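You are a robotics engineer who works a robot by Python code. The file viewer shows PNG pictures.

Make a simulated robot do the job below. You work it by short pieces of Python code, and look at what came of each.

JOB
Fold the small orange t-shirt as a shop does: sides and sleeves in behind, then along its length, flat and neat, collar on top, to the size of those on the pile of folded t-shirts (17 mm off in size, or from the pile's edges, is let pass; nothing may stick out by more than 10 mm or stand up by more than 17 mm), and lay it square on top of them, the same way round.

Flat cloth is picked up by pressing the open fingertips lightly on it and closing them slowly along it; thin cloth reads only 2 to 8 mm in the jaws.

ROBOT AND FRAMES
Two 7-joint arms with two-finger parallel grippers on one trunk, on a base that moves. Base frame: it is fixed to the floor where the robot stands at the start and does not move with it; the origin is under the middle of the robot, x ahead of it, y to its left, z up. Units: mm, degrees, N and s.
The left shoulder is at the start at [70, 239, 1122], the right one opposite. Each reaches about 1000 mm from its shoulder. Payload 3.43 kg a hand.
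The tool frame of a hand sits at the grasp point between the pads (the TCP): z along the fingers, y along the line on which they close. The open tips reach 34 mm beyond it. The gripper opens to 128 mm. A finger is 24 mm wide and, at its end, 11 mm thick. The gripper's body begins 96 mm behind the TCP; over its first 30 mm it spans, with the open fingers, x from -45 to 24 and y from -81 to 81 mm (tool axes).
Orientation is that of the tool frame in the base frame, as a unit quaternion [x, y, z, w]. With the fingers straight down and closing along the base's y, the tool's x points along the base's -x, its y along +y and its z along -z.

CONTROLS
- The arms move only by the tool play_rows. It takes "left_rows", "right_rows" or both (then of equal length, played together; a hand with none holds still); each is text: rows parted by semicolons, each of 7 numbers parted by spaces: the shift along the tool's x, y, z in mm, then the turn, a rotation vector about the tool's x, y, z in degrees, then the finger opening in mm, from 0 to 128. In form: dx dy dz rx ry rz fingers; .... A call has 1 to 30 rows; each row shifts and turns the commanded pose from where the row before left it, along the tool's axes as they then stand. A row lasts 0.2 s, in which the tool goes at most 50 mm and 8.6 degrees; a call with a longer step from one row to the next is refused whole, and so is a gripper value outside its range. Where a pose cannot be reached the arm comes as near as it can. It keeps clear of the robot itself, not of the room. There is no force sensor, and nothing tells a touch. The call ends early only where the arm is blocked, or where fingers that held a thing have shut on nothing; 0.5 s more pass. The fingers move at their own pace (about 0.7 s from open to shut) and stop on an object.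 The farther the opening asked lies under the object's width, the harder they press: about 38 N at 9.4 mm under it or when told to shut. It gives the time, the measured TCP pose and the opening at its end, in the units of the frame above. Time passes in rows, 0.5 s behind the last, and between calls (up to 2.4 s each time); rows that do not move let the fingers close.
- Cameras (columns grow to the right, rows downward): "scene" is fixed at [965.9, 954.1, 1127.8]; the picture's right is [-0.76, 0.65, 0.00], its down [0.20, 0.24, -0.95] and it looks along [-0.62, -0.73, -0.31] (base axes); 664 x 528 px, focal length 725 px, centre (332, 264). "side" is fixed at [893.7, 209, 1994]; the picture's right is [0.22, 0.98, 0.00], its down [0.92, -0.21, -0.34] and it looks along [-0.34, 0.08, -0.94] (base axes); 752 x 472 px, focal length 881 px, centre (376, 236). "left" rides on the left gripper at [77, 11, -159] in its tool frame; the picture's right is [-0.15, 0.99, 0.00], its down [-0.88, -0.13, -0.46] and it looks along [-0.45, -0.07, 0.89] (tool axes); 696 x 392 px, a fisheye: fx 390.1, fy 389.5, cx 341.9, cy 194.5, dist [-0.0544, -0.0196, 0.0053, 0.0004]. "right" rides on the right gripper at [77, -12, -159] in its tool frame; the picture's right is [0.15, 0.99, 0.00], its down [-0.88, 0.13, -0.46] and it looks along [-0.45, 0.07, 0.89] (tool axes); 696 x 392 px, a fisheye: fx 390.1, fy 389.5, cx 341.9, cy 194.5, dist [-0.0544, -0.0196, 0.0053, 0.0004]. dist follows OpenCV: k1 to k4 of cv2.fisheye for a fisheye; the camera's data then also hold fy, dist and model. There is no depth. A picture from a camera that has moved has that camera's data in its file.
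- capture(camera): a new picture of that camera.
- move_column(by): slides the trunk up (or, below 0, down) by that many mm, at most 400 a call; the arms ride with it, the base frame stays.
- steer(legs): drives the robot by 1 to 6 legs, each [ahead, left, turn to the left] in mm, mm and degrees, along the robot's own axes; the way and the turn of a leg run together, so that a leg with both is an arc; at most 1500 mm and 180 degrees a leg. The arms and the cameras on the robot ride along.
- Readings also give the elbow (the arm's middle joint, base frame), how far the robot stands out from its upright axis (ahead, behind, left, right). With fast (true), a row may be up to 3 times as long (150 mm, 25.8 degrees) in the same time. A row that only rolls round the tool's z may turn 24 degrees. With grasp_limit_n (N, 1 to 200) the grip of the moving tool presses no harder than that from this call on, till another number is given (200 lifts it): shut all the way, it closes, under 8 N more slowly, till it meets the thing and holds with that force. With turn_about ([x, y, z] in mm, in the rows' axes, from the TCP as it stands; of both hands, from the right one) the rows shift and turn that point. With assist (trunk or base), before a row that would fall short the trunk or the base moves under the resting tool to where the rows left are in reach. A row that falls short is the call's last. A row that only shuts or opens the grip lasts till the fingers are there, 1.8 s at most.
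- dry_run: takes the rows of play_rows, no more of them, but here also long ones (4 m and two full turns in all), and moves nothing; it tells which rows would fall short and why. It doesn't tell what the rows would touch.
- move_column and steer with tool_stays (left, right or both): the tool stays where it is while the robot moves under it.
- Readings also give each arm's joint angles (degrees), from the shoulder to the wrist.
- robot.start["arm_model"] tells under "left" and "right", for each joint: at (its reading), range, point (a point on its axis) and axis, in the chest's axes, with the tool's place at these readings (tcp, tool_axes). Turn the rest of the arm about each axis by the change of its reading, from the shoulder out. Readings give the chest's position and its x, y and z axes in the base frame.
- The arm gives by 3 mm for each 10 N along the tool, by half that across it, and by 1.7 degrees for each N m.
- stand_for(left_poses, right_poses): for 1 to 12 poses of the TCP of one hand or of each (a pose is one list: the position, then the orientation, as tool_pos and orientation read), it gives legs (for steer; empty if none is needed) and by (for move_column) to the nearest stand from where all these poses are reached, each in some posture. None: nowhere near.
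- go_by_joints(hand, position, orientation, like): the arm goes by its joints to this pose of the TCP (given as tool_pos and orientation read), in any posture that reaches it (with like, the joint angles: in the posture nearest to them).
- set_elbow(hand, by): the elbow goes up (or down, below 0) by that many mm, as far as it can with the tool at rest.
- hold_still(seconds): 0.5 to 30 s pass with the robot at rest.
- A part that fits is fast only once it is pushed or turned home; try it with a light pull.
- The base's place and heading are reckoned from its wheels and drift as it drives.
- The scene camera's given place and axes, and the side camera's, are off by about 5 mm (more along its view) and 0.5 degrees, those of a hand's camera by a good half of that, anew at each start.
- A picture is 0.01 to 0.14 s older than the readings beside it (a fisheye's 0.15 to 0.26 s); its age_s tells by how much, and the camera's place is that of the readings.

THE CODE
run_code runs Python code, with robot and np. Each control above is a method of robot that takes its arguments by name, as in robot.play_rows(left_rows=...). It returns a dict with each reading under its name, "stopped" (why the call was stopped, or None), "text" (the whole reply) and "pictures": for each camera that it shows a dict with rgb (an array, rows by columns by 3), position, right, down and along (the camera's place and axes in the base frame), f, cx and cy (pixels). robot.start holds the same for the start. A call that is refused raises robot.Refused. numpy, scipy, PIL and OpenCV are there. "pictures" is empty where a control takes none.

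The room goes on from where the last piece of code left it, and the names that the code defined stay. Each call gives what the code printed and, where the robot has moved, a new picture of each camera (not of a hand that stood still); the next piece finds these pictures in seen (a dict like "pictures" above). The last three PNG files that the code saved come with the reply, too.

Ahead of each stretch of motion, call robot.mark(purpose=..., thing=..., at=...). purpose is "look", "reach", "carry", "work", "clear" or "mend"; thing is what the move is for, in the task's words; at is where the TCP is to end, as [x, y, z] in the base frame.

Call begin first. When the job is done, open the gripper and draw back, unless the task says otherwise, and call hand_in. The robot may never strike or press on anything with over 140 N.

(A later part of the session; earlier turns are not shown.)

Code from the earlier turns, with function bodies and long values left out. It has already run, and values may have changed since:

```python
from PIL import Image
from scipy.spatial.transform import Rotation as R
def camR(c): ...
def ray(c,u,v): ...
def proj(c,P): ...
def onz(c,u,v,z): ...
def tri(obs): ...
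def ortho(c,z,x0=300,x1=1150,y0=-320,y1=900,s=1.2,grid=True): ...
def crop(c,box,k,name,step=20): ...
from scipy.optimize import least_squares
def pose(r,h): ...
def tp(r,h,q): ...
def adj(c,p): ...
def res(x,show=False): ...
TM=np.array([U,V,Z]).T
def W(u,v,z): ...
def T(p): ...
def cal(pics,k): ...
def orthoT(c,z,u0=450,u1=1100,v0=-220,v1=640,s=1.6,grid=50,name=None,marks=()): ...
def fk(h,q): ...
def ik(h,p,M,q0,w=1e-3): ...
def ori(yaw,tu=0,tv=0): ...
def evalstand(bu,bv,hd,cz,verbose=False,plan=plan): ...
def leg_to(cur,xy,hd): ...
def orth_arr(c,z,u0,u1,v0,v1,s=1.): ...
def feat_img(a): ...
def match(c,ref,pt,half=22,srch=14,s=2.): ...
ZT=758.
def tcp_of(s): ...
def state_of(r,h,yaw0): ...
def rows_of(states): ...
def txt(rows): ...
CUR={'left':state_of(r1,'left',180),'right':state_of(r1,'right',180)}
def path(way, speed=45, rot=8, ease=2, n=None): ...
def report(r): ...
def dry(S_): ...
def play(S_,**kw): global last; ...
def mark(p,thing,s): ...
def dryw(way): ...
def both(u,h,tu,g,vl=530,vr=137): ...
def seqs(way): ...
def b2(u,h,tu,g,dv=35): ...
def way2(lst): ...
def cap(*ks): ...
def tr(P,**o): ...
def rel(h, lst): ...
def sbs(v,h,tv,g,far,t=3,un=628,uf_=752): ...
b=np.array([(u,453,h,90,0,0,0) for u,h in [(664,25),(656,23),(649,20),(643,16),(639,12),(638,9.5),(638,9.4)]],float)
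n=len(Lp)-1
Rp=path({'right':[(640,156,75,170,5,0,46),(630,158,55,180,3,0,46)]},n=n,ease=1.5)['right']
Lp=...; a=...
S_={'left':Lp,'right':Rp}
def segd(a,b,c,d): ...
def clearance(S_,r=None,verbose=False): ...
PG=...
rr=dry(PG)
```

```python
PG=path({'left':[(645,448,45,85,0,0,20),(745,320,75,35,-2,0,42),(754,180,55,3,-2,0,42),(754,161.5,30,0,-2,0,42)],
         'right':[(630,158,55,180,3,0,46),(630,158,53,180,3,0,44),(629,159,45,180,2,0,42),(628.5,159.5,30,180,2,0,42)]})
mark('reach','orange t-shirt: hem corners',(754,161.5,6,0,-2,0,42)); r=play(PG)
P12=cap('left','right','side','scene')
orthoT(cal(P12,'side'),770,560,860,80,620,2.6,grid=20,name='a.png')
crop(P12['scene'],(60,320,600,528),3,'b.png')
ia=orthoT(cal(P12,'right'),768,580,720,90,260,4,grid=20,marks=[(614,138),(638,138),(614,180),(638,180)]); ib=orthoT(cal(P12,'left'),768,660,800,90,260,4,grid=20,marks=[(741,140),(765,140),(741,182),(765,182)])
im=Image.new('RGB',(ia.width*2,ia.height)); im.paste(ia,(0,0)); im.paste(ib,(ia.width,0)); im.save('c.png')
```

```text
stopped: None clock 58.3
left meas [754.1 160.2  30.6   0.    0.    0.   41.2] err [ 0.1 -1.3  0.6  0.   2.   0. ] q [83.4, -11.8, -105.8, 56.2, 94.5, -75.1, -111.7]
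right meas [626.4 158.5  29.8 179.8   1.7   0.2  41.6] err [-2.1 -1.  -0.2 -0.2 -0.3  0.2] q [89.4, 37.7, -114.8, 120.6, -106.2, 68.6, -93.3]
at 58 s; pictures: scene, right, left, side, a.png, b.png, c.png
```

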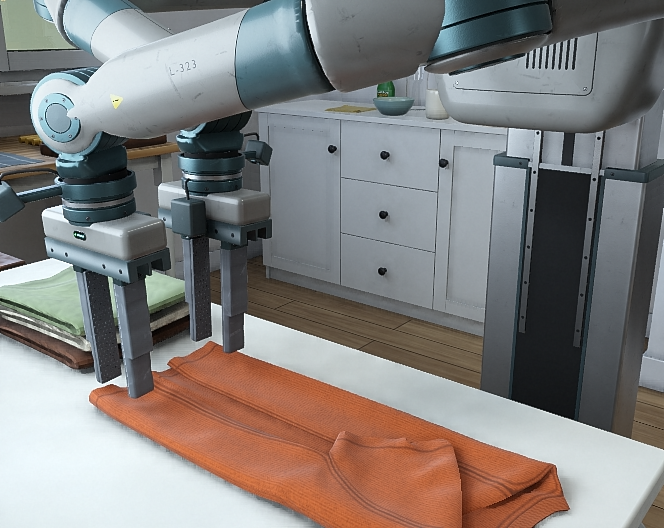

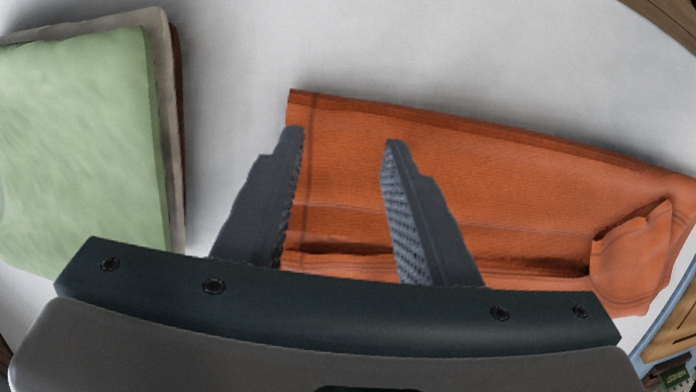

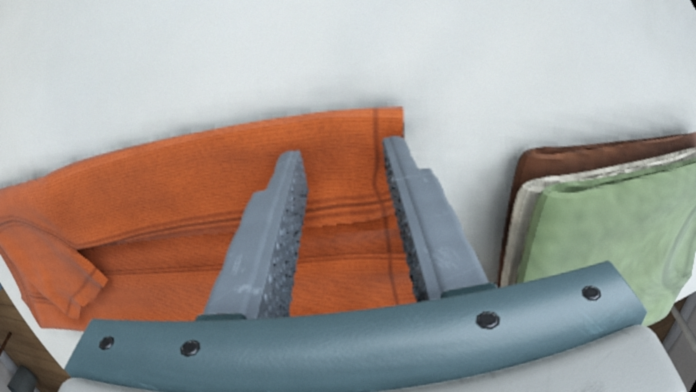

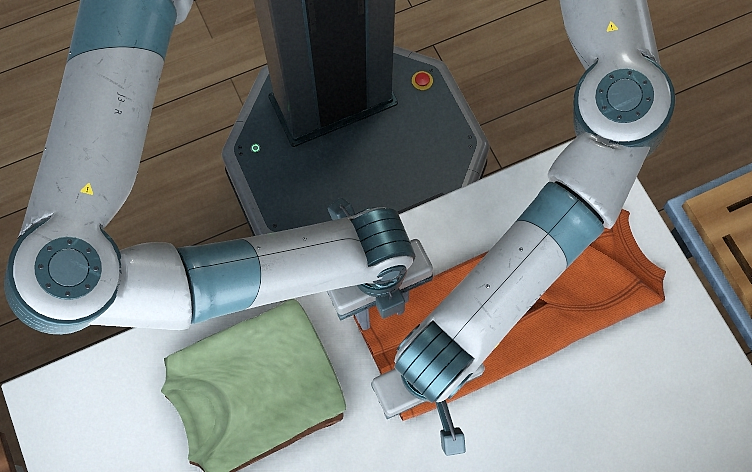

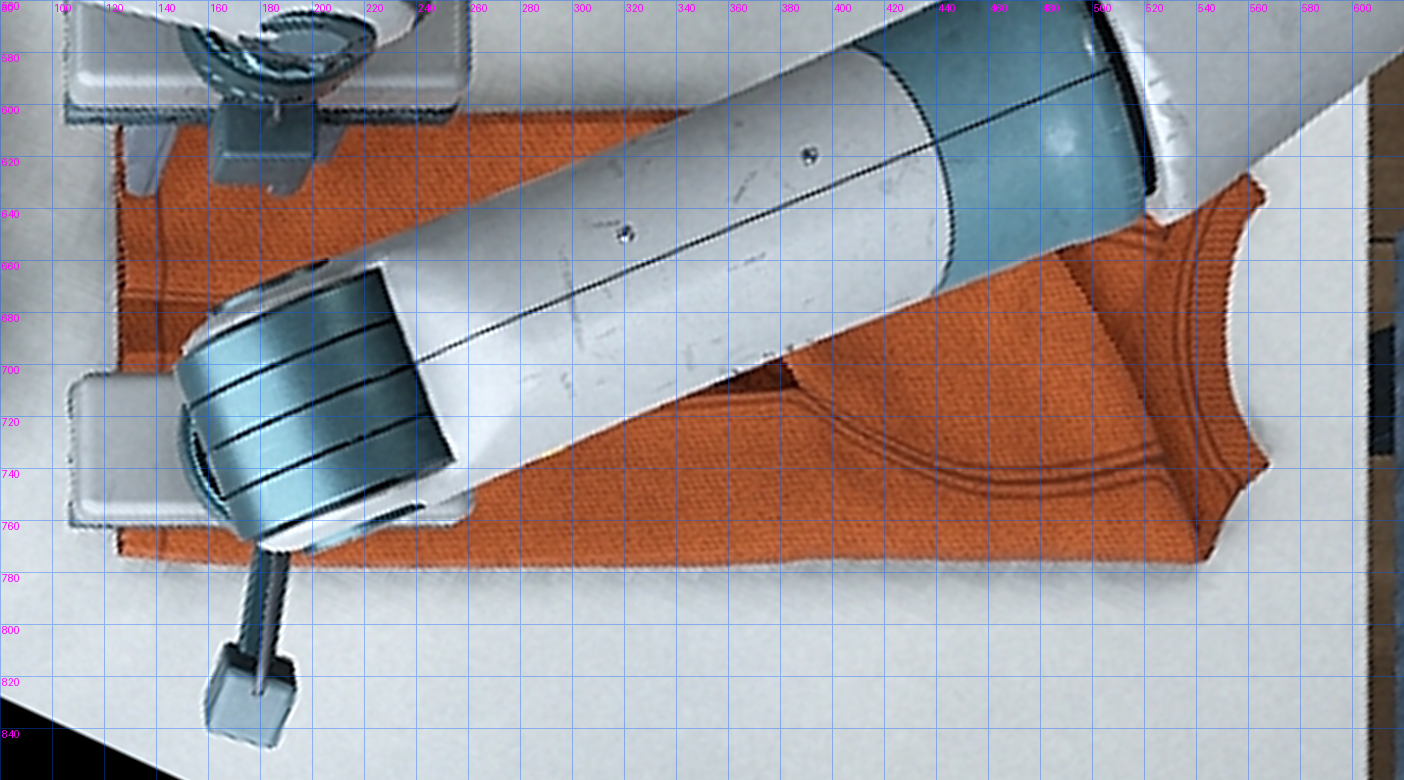

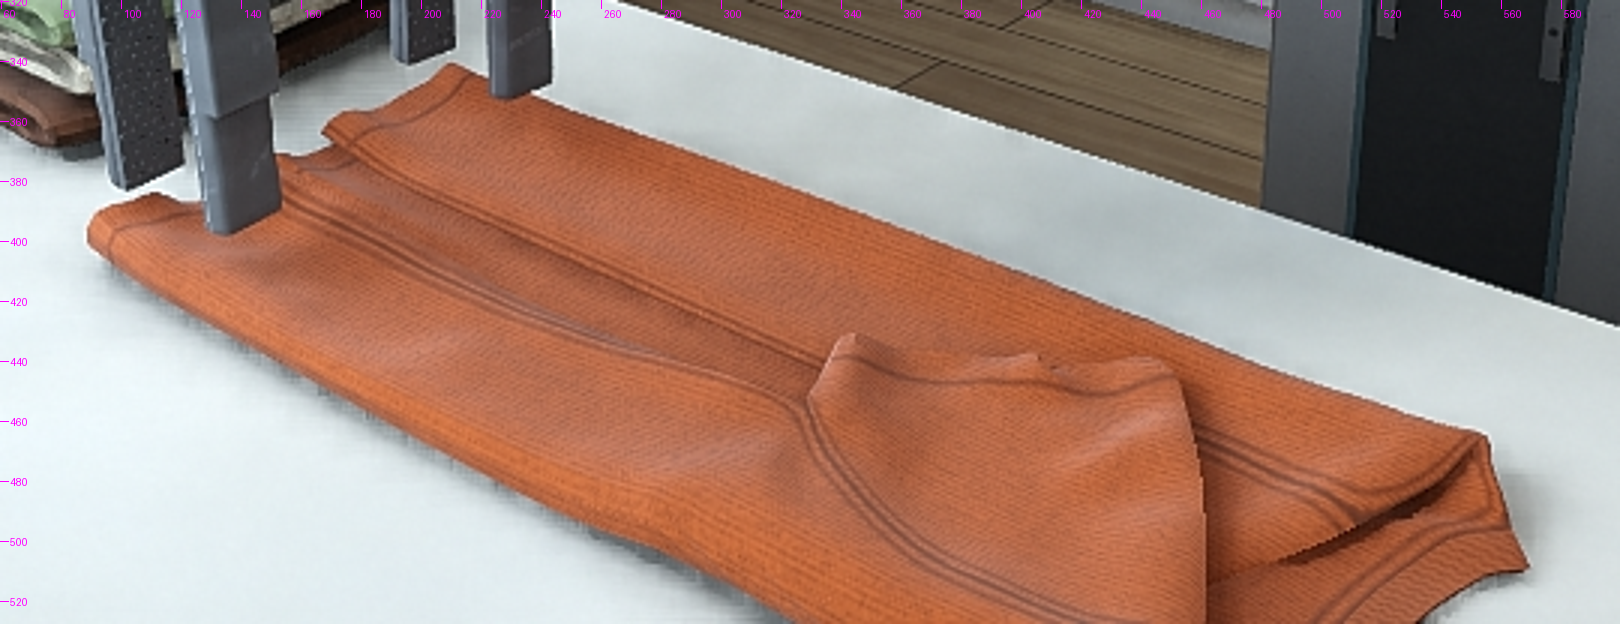

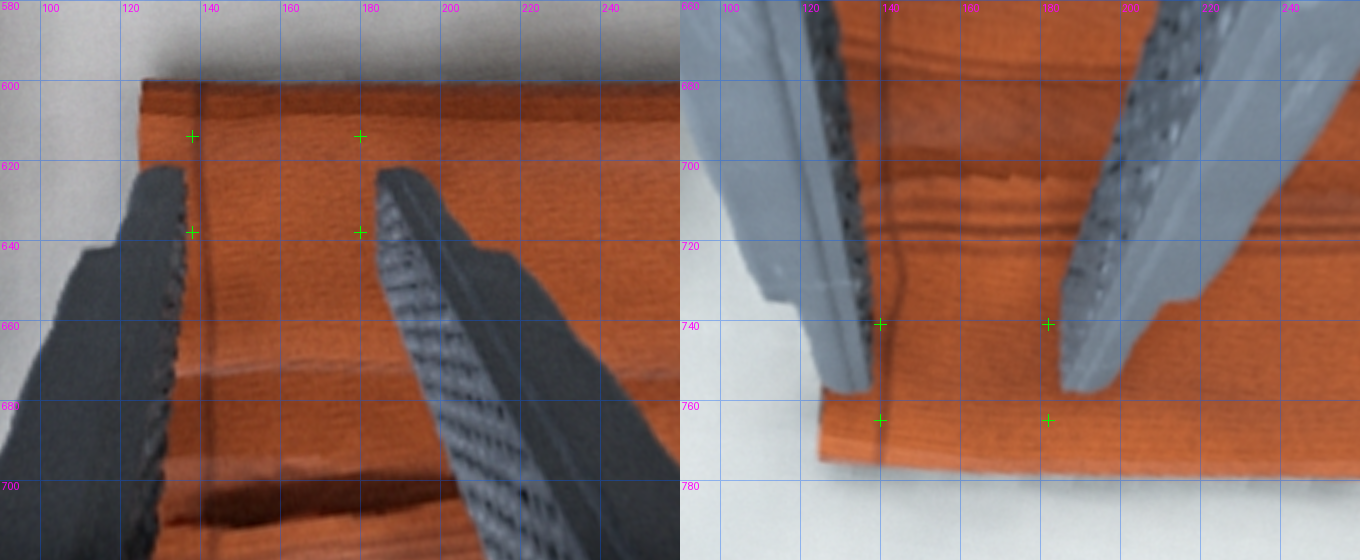

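```python
def state_of(r,h,yaw0):
    p,M=pose(r,h); tip=T(p+34*M[:,2]); Mt=TM.T@M
    f=lambda a:R.from_matrix(ori(*a)@Mt.T).as_rotvec()
    a=least_squares(f,[yaw0+3,3,3]).x
    return np.array([tip[0],tip[1],tip[2]-ZT,*a,r[h+'_grip_width']])
Ls=[(754,159.5,h,0,-2,0,42) for h in (17,9,5,4.2)]; Rs=[(628.5,159,h,180,2,0,42) for h in (17,9,5,4.2)]
for g in (38,34,30,26,22,18,14,8,0):
    d=(42-max(g,9))/2
    Ls.append((754,159.5+d,4.2,0,-2,0,g)); Rs.append((628.5,159+d,4.2,180,2,0,g))
r=play(seqs({'left':Ls,'right':Rs}))
P13=cap('left','right','side','scene')
crop(P13['left'],(180,40,500,300),4,'a.png'); crop(P13['right'],(180,40,500,300),4,'b.png'); crop(P13['scene'],(60,290,330,470),5,'c.png')
```

```text
stopped: None clock 61.5
left meas [753.6 173.7   7.5  -0.   -2.    0.1   6.4] err [-0.4 -2.3  3.3 -0.   0.   0.1] q [82.1, -10.4, -107.6, 57.2, 94.0, -72.9, -112.1]
right meas [626.5 174.6   6.8 180.    2.    0.3   7.2] err [-2.  -0.9  2.6 -0.  -0.   0.3] q [86.6, 35.3, -114.8, 118.6, -108.5, 67.8, -92.0]
at 62 s; pictures: scene, right, left, side, a.png, b.png, c.png
```

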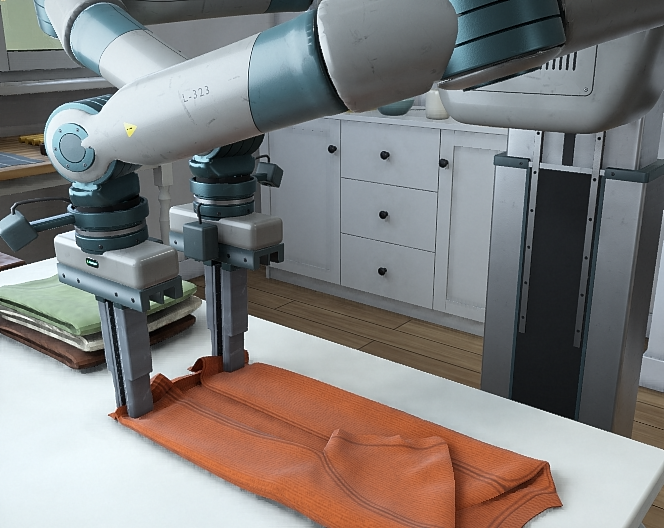

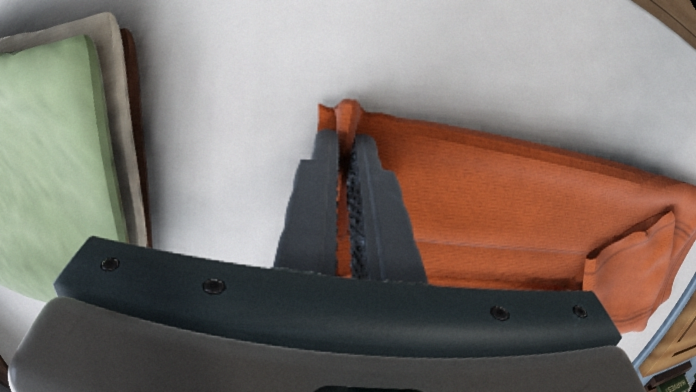

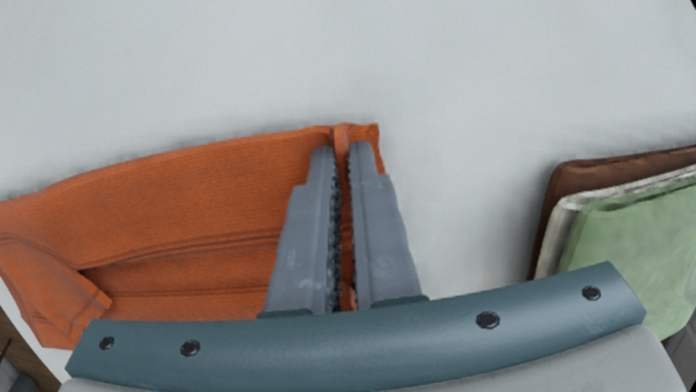

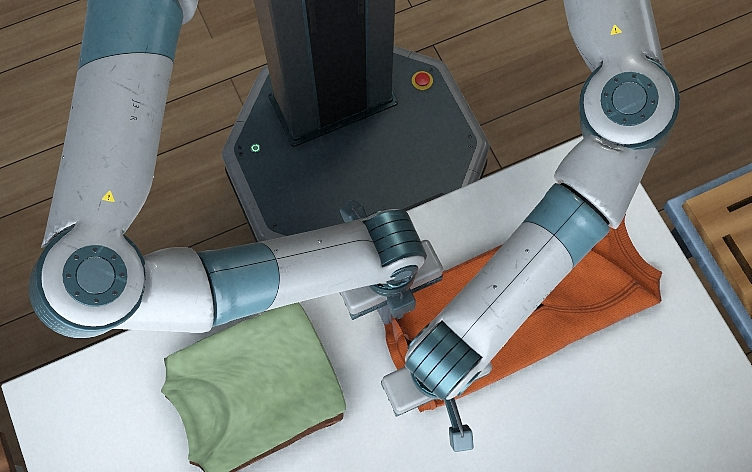

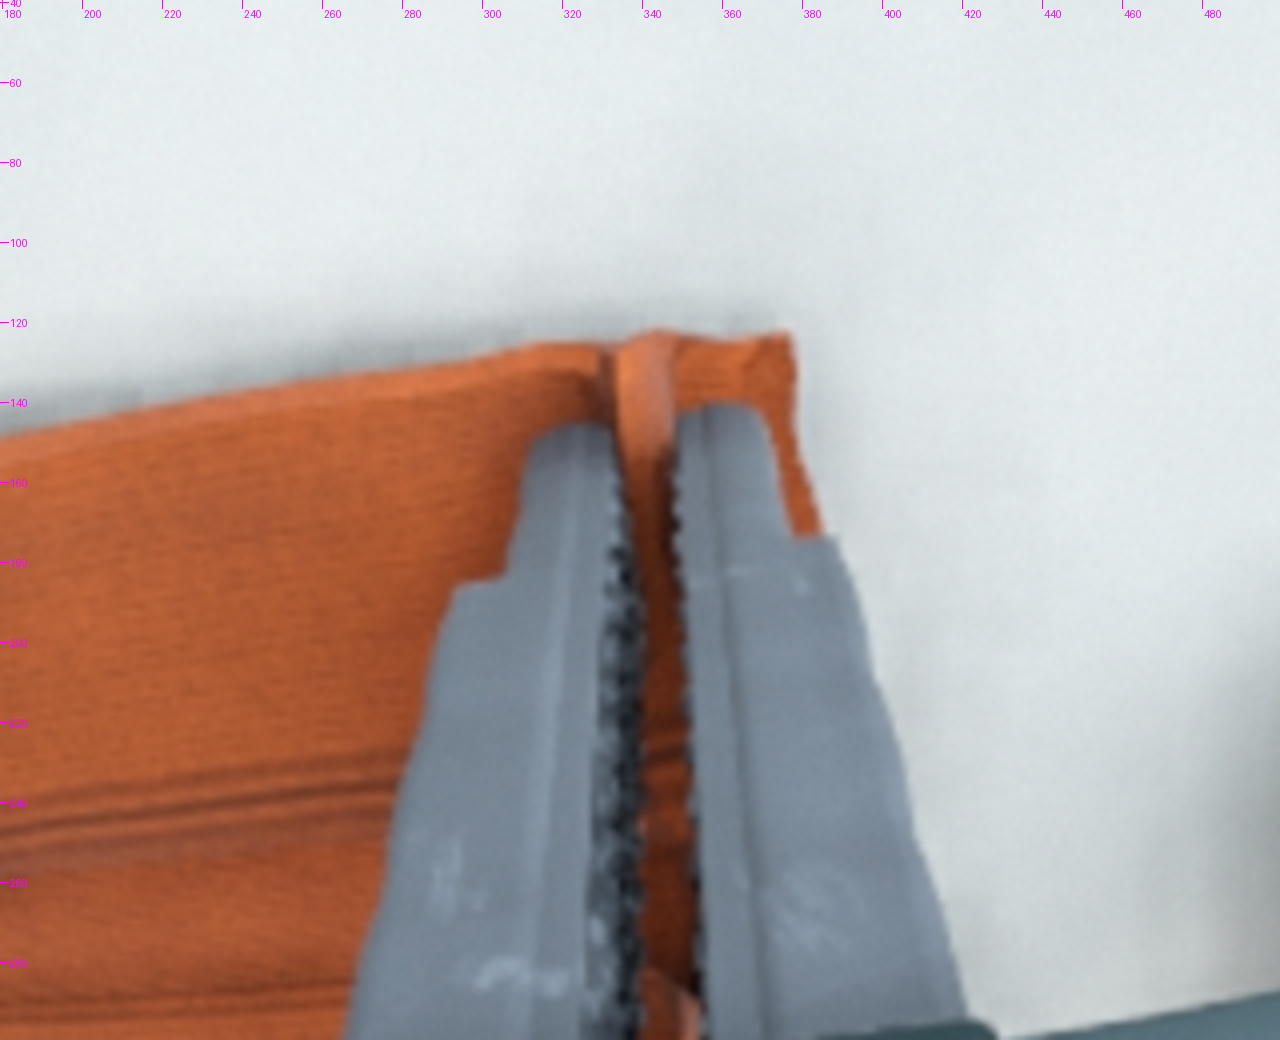

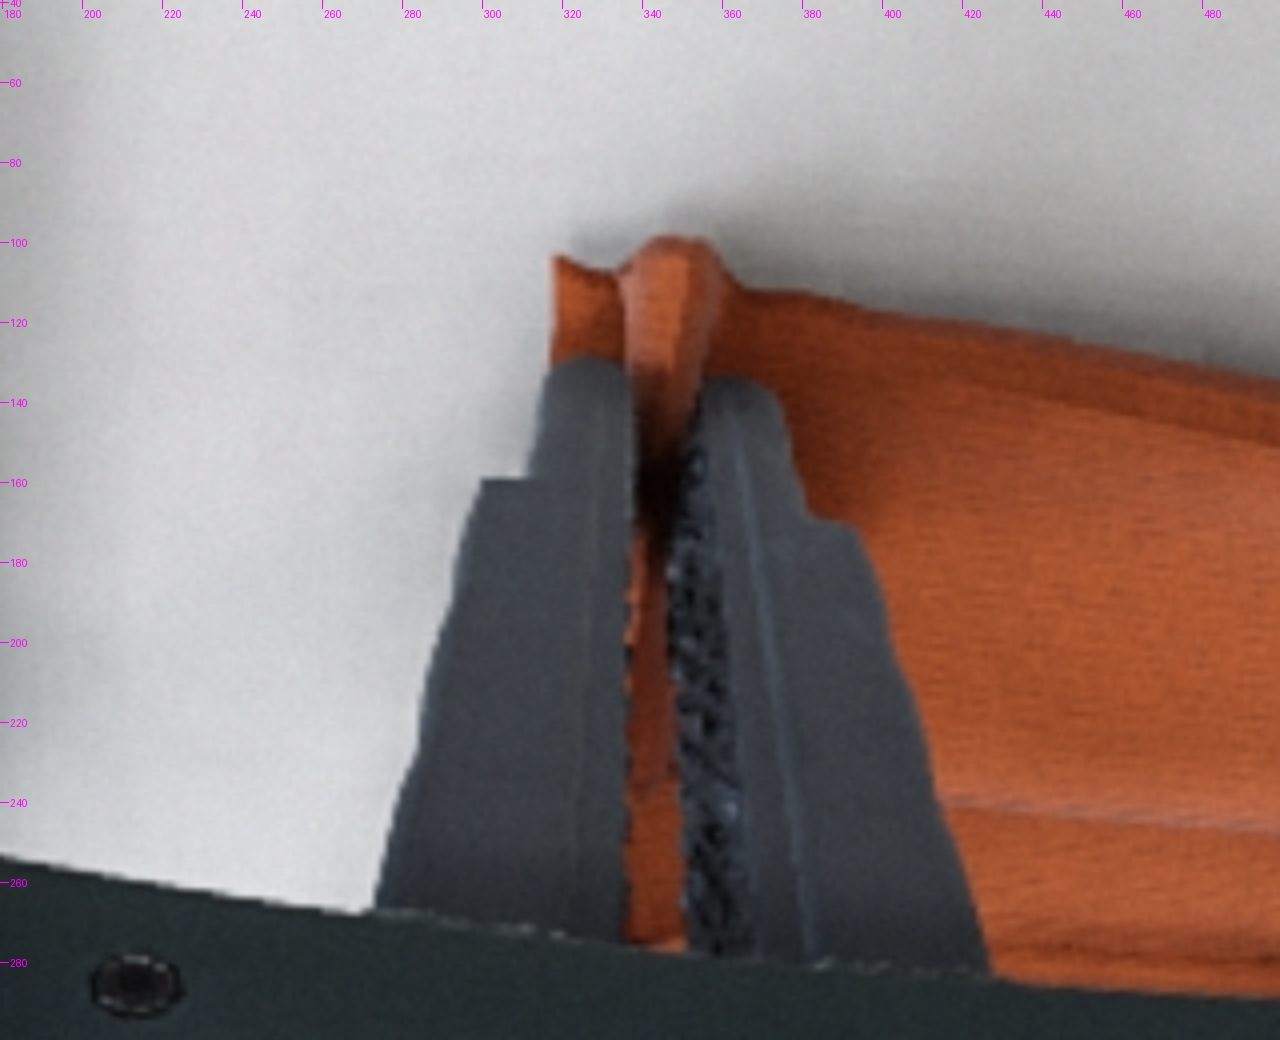

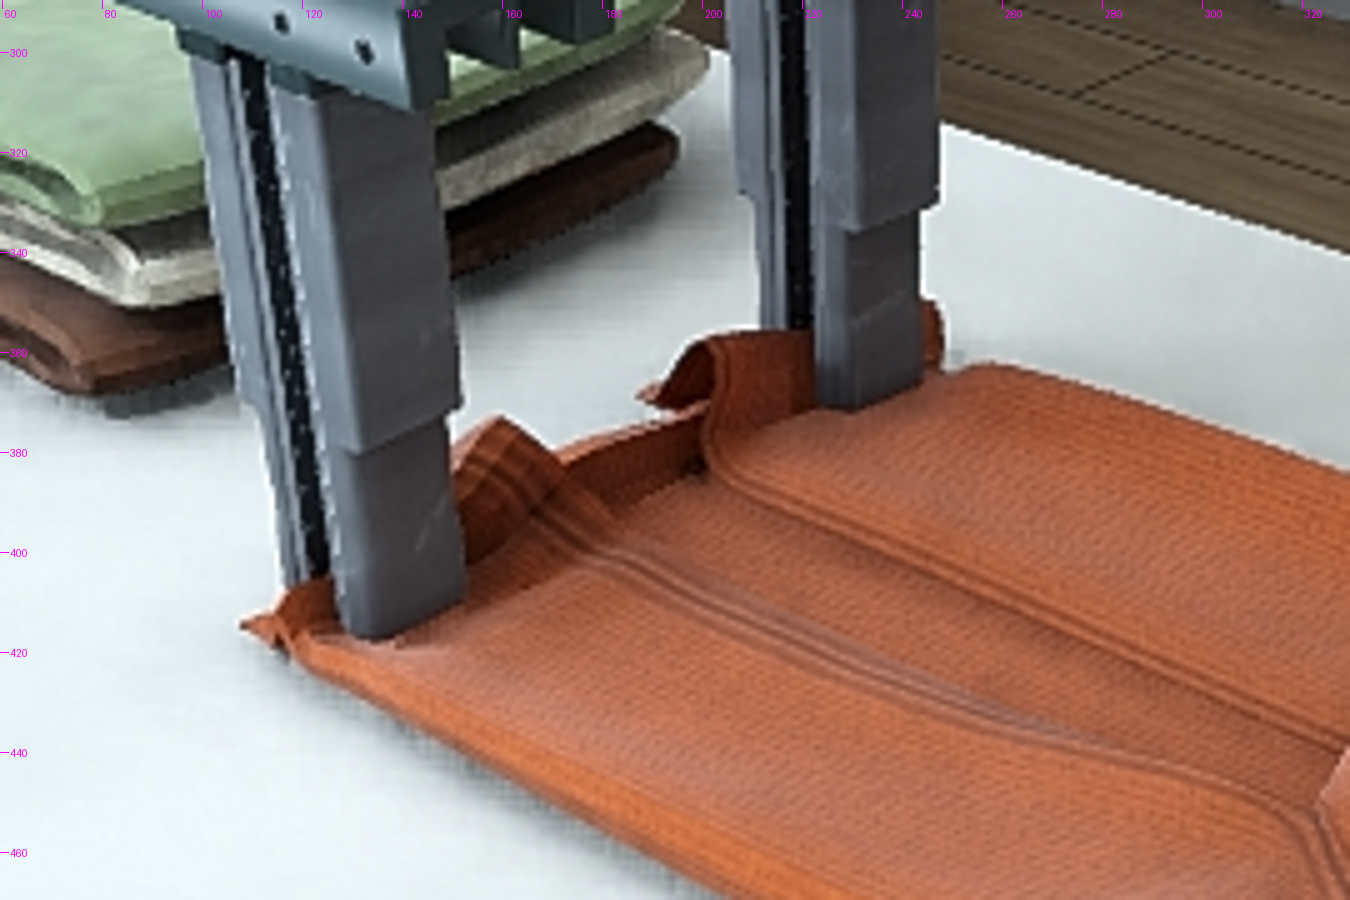

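```python
def sb(v,h,tv,g,dl=0,dr=0,ul=754,ur=628.5): return (ul,v+dl,h,0,-2,tv,g),(ur,v+dr,h,180,2,tv,g)
wp=[(184,48,0),(226,110,0),(293,148,-3),(363,148,-8),(428,112,-14),(468,64,-18),(484,32,-20)]
PH=path(way2([sb(v,h,t,0,0.5,0,753,627.5) for v,h,t in wp]),speed=24,rot=5)
print(len(PH['left']),clearance(PH)); rr=dry(PH)
if 'every row' in rr['text']:
    mark('work','orange t-shirt: fold along its length',PH['left'][-1]); r=play(PH)
    P14=cap('left','right','side','scene')
    orthoT(cal(P14,'side'),775,560,860,280,620,3.5,grid=20,name='a.png')
    crop(P14['scene'],(180,330,620,528),3,'b.png')
```

```text
22 [  6.   7.   8.   8.   8.   8.   8.   8.   8.   8.   8.   8.   7.   5.   3.  -0.  -3.  -5.  -9. -12. -14. -15.]
every row is in reach
stopped: None clock 67.1
left meas [752.3 483.6  33.   -0.1  -2.  -19.7   6.4] err [-0.7 -0.9  1.  -0.1  0.   0.3] q [81.4, 39.6, -101.3, 93.0, 96.7, -59.3, -131.2]
right meas [625.8 483.3  32.7 179.9   2.  -19.8   6.8] err [-1.7 -0.7  0.7 -0.1 -0.   0.2] q [87.7, -19.3, -114.2, 74.0, -86.7, 86.7, -87.1]
at 67 s; pictures: scene, right, left, side, a.png, b.png
```

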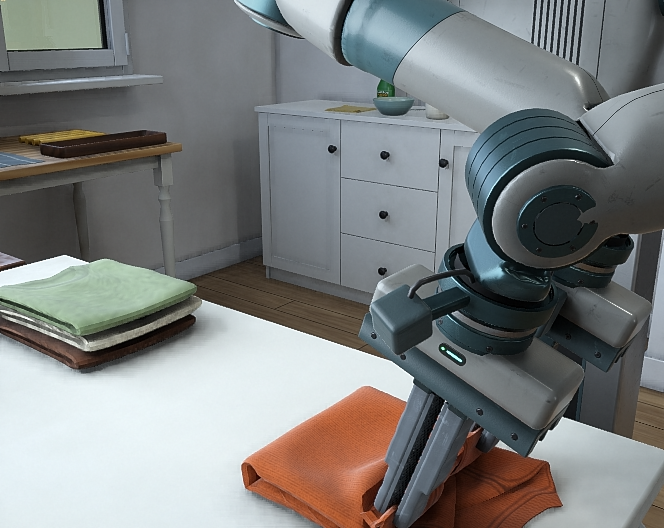

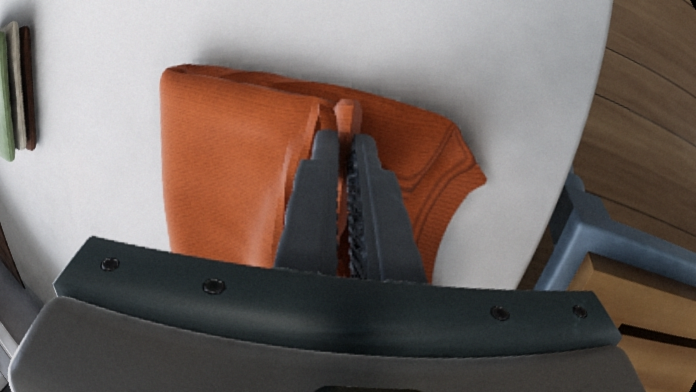

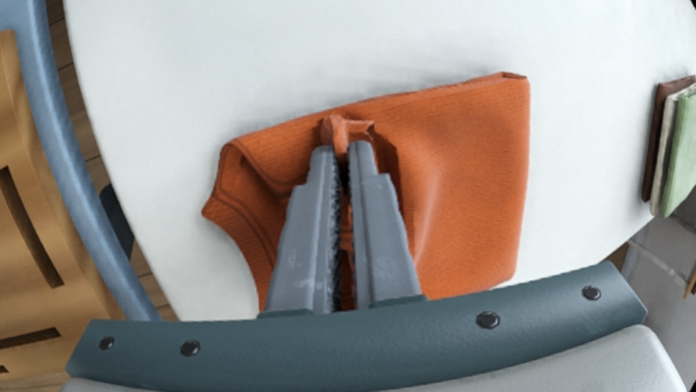

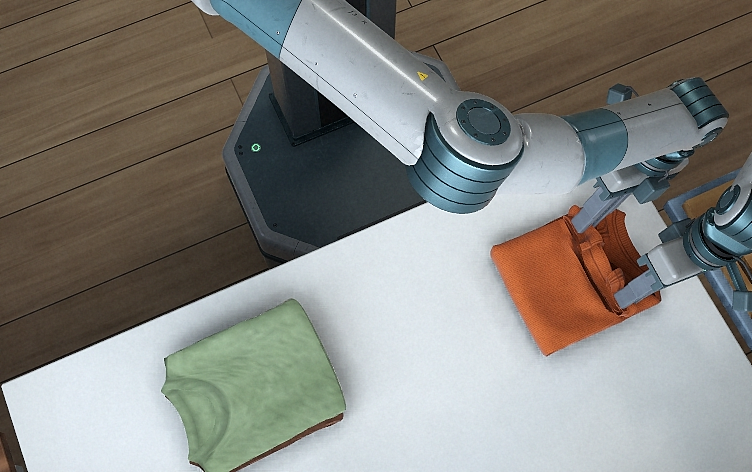

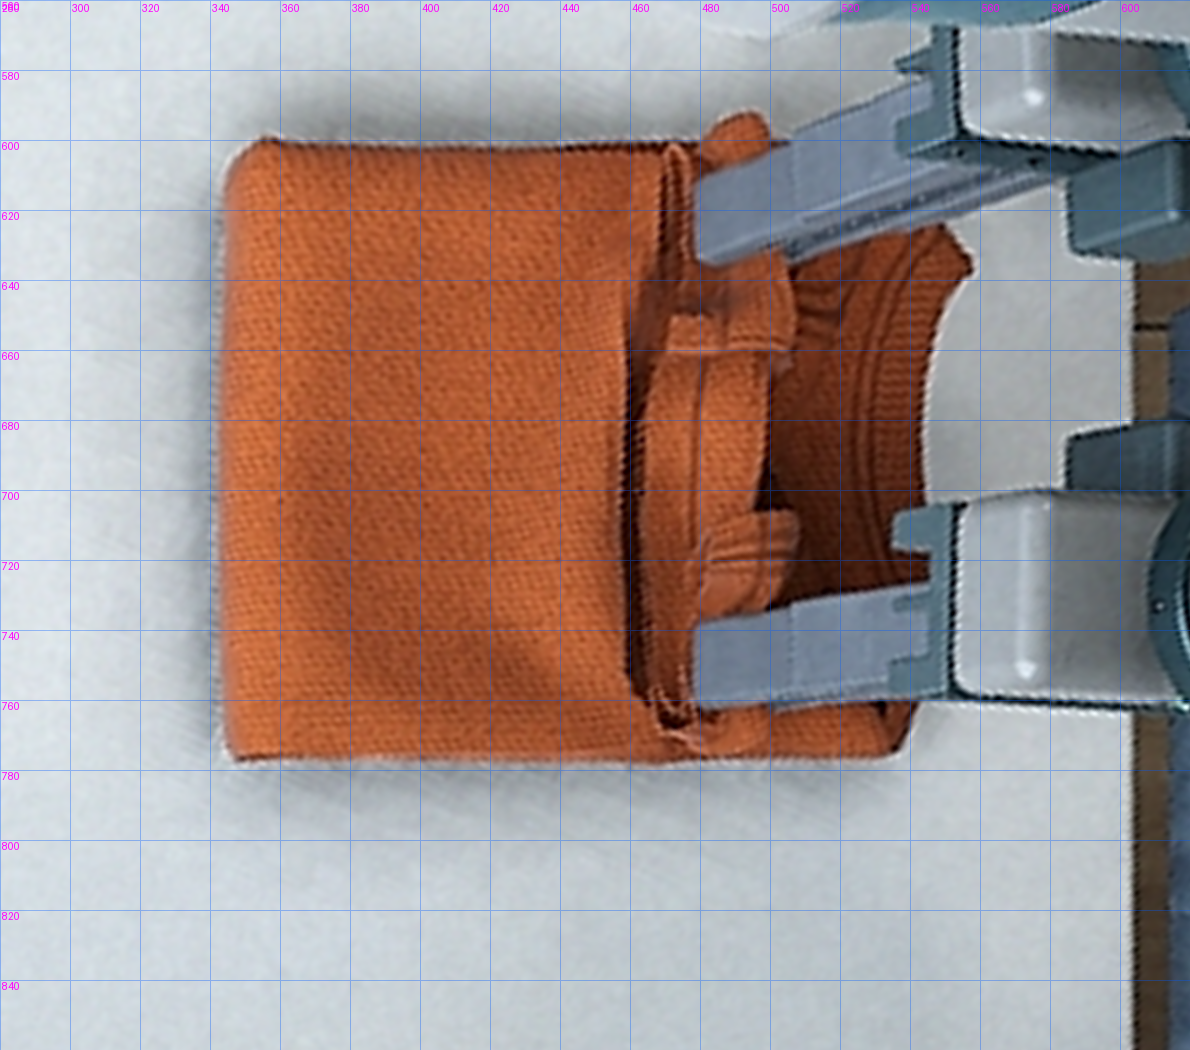

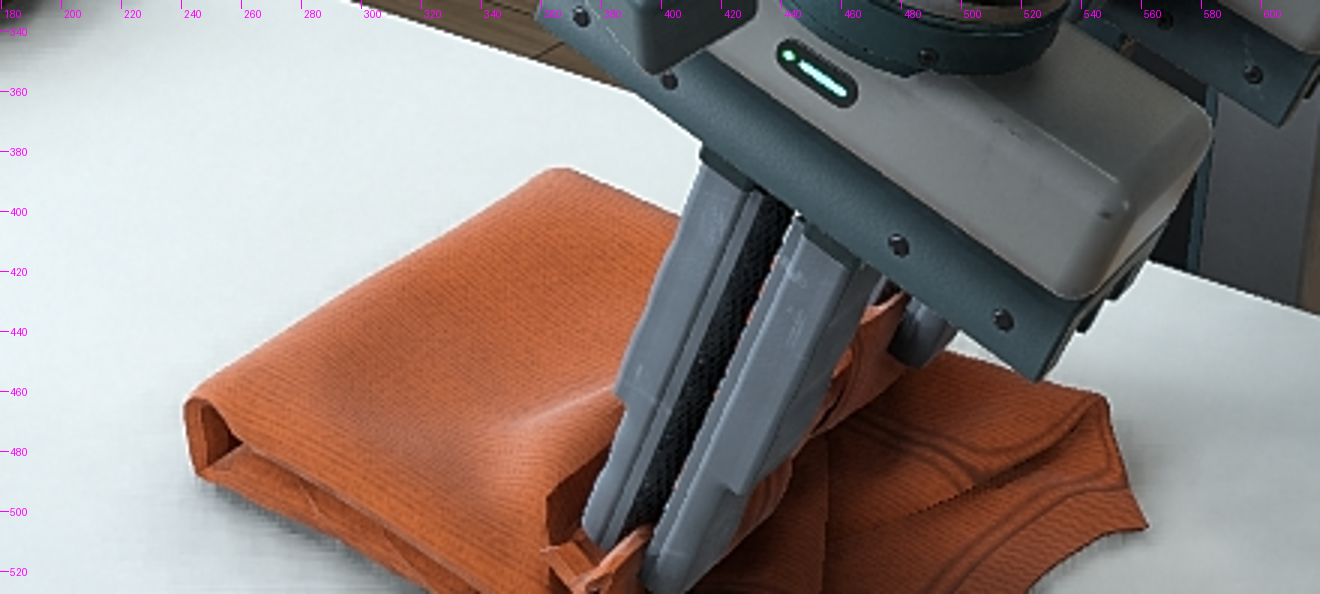

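```python
wp=[(487,32,-20,16),(492,32,-19,26),(498,32,-17,36),(504,32,-15,46),(511,32,-13,56),(517,32,-11,64)]
S_=seqs(way2([sb(v,h,t,g,0.5,0,753,627.5) for v,h,t,g in wp]))
rr=dry(S_)
if 'every row' in rr['text']:
    mark('work','orange t-shirt: lay the hem on the shoulders',S_['left'][-1]); r=play(S_)
    P15=cap('left','right','side','scene')
    orthoT(cal(P15,'side'),775,560,860,280,620,3.5,grid=20,name='a.png')
    crop(P15['left'],(180,50,560,320),4,'b.png'); crop(P15['right'],(140,40,520,290),4,'c.png')
```

```text
every row is in reach
stopped: None clock 69.5
left meas [752.4 517.2  32.7  -0.1  -1.8 -11.2  64. ] err [-0.6 -0.3  0.7 -0.1  0.2 -0.2] q [84.1, 39.1, -103.9, 93.8, 92.2, -64.6, -127.1]
right meas [625.7 516.4  32.9 180.    2.1 -11.2  64. ] err [-1.8 -0.6  0.9 -0.   0.1 -0.2] q [87.3, -17.6, -111.4, 76.1, -89.1, 80.6, -86.0]
at 69 s; pictures: scene, right, left, side, a.png, b.png, c.png
```

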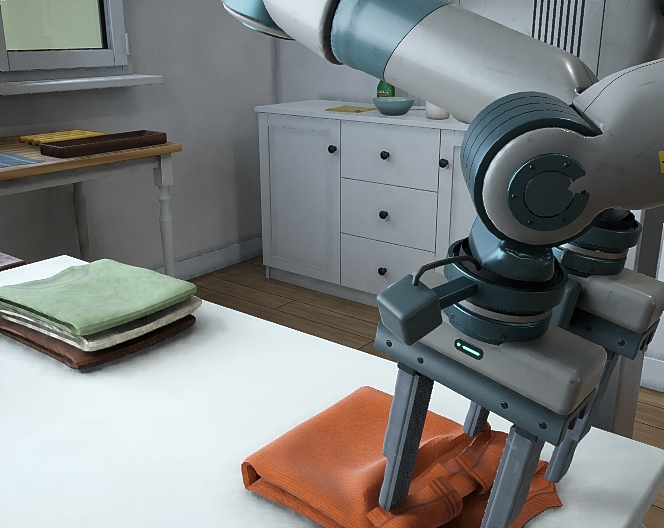

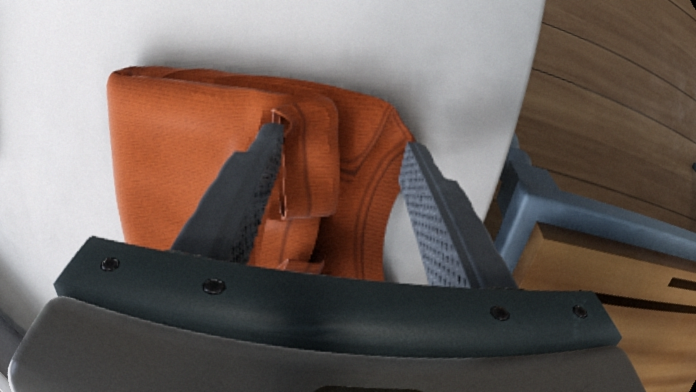

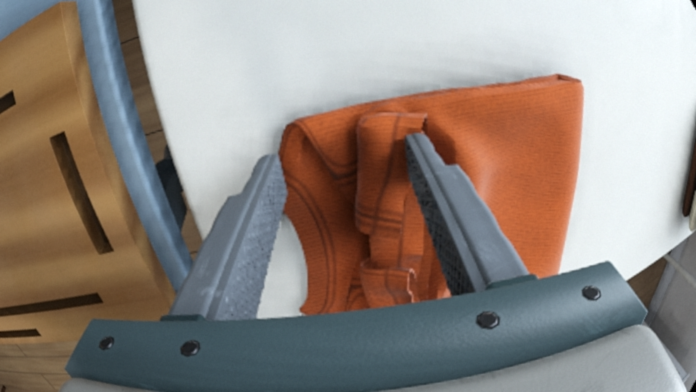

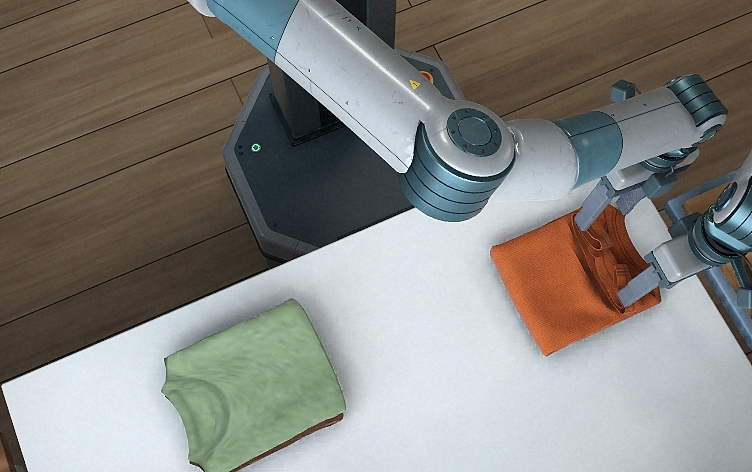

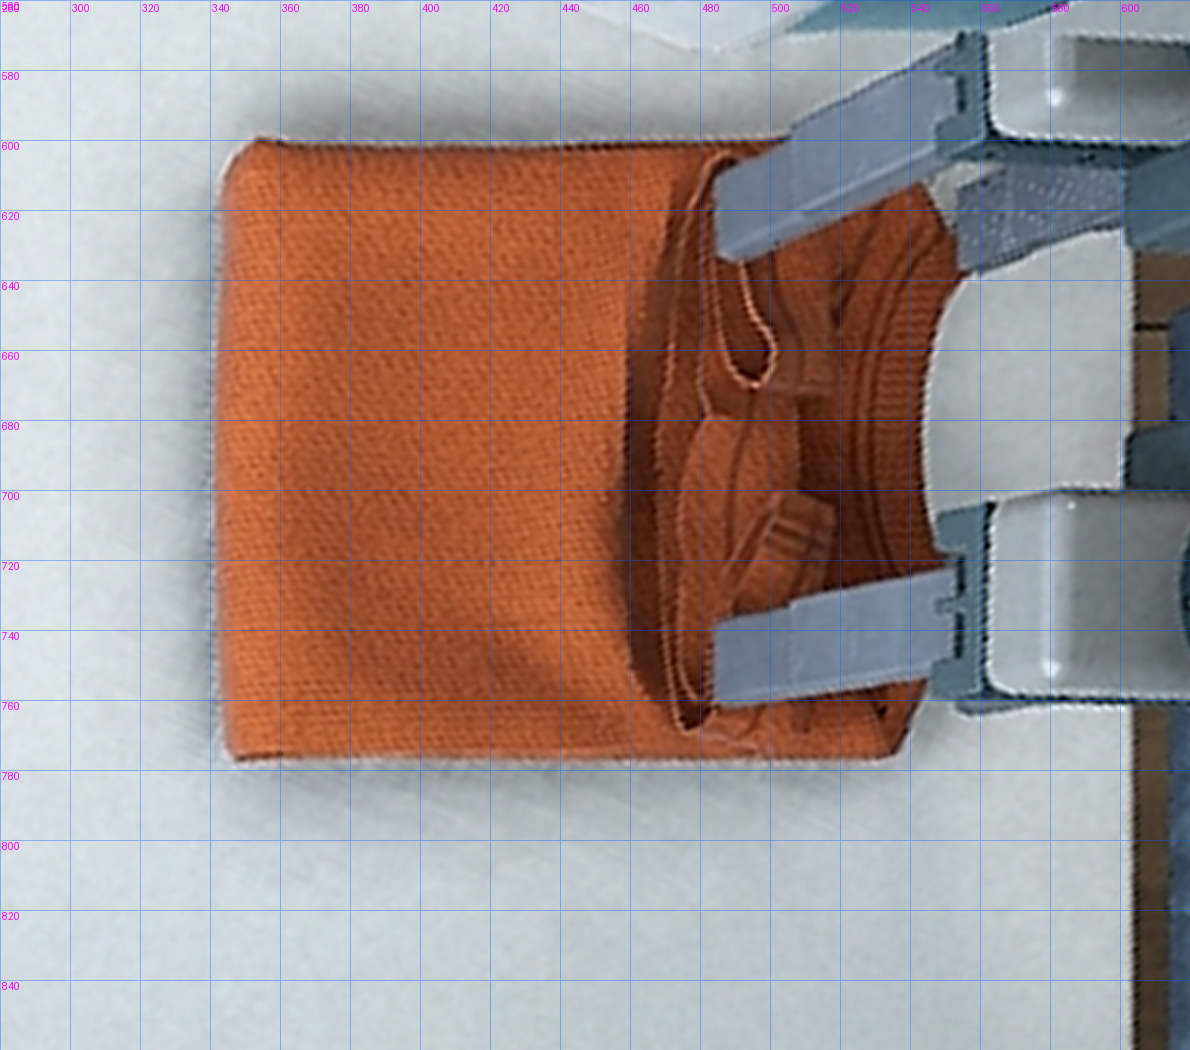

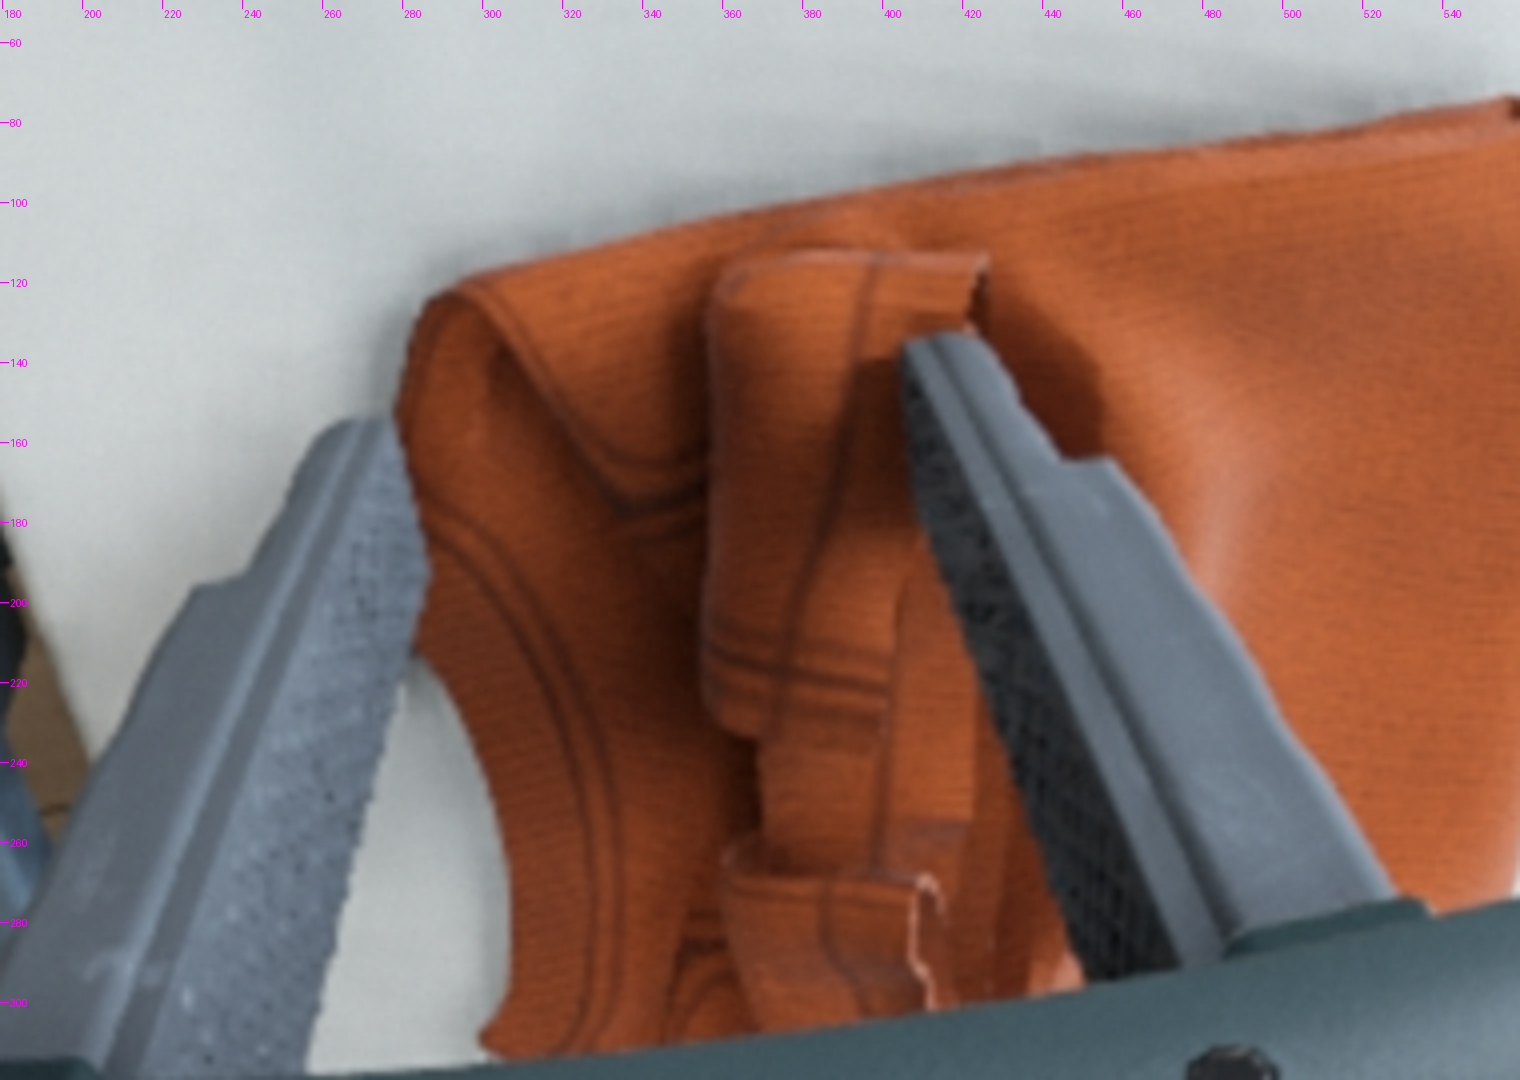

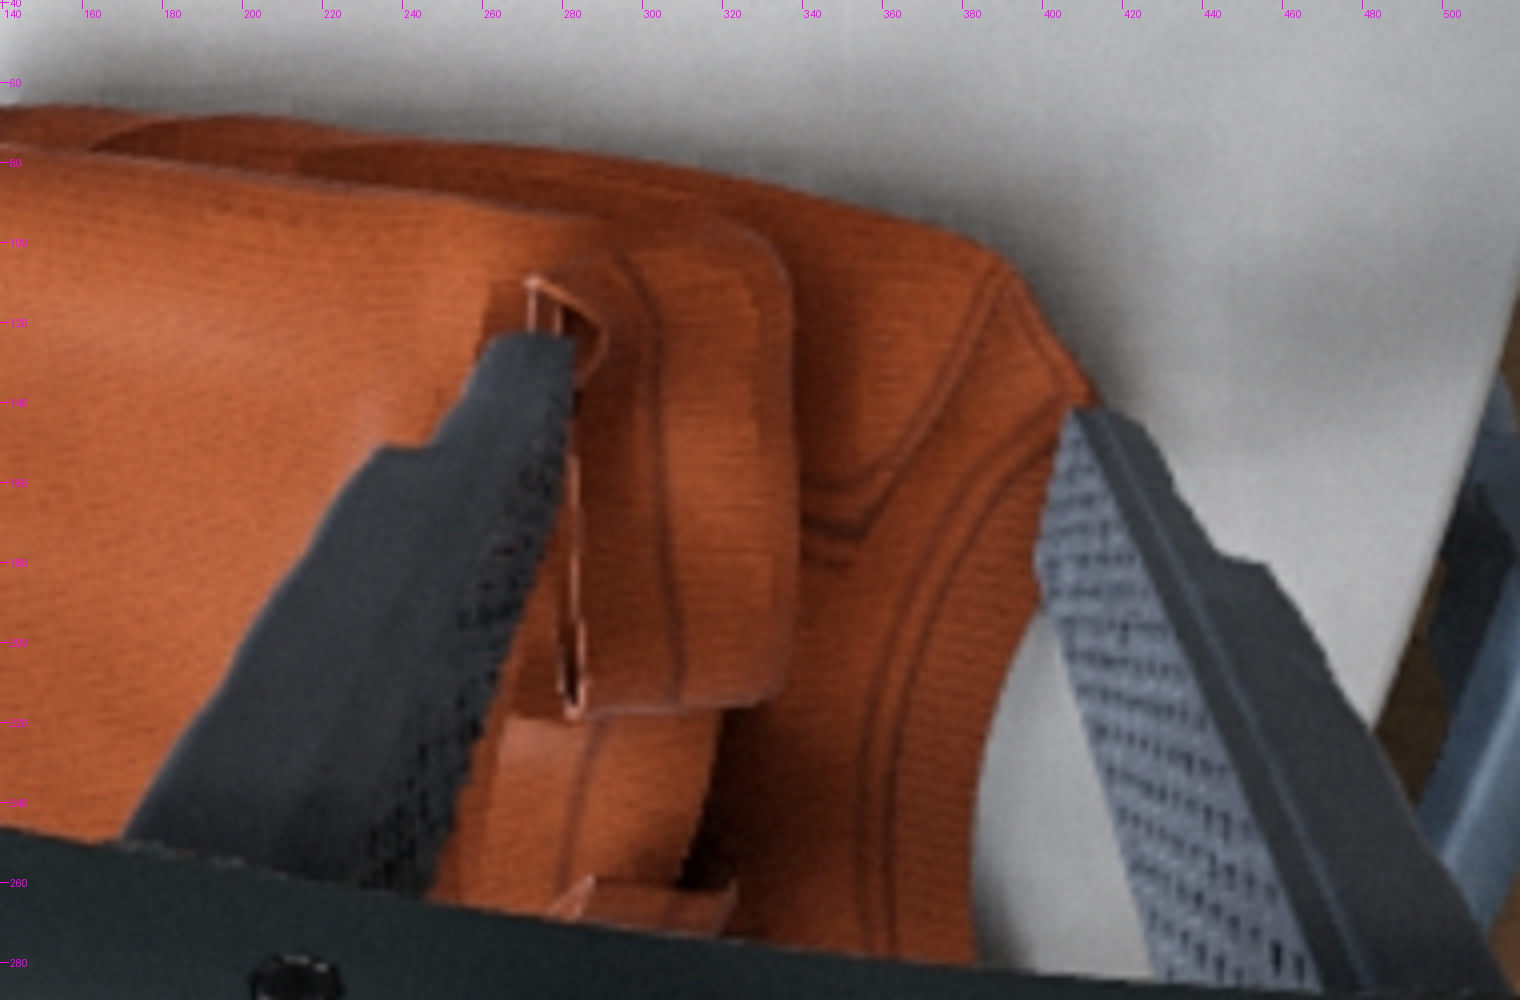

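```python
wp=[(515,41,-9,64),(510,53,-6,64),(504,64,-3,64),(500,70,0,64)]
S_=seqs(way2([sb(v,h,t,g,0.5,0,753,627.5) for v,h,t,g in wp]))
r=play(S_)
P16=cap('left','right','side','scene')
orthoT(cal(P16,'side'),785,560,820,320,600,4,grid=20,name='a.png')
crop(P16['left'],(180,50,560,320),4,'b.png'); crop(P16['right'],(140,40,520,290),4,'c.png')
```

```text
stopped: None clock 71.7
left meas [751.3 498.6  71.1  -0.   -1.8  -0.   64. ] err [-1.7 -1.9  1.1 -0.   0.2 -0. ] q [89.9, 32.2, -106.0, 95.2, 89.9, -74.8, -117.2]
right meas [625.8 497.8  70.6 180.1   2.    0.1  64. ] err [-1.7 -2.2  0.6  0.1 -0.   0.1] q [90.4, -6.8, -106.9, 91.1, -92.4, 73.2, -81.6]
at 72 s; pictures: scene, right, left, side, a.png, b.png, c.png
```

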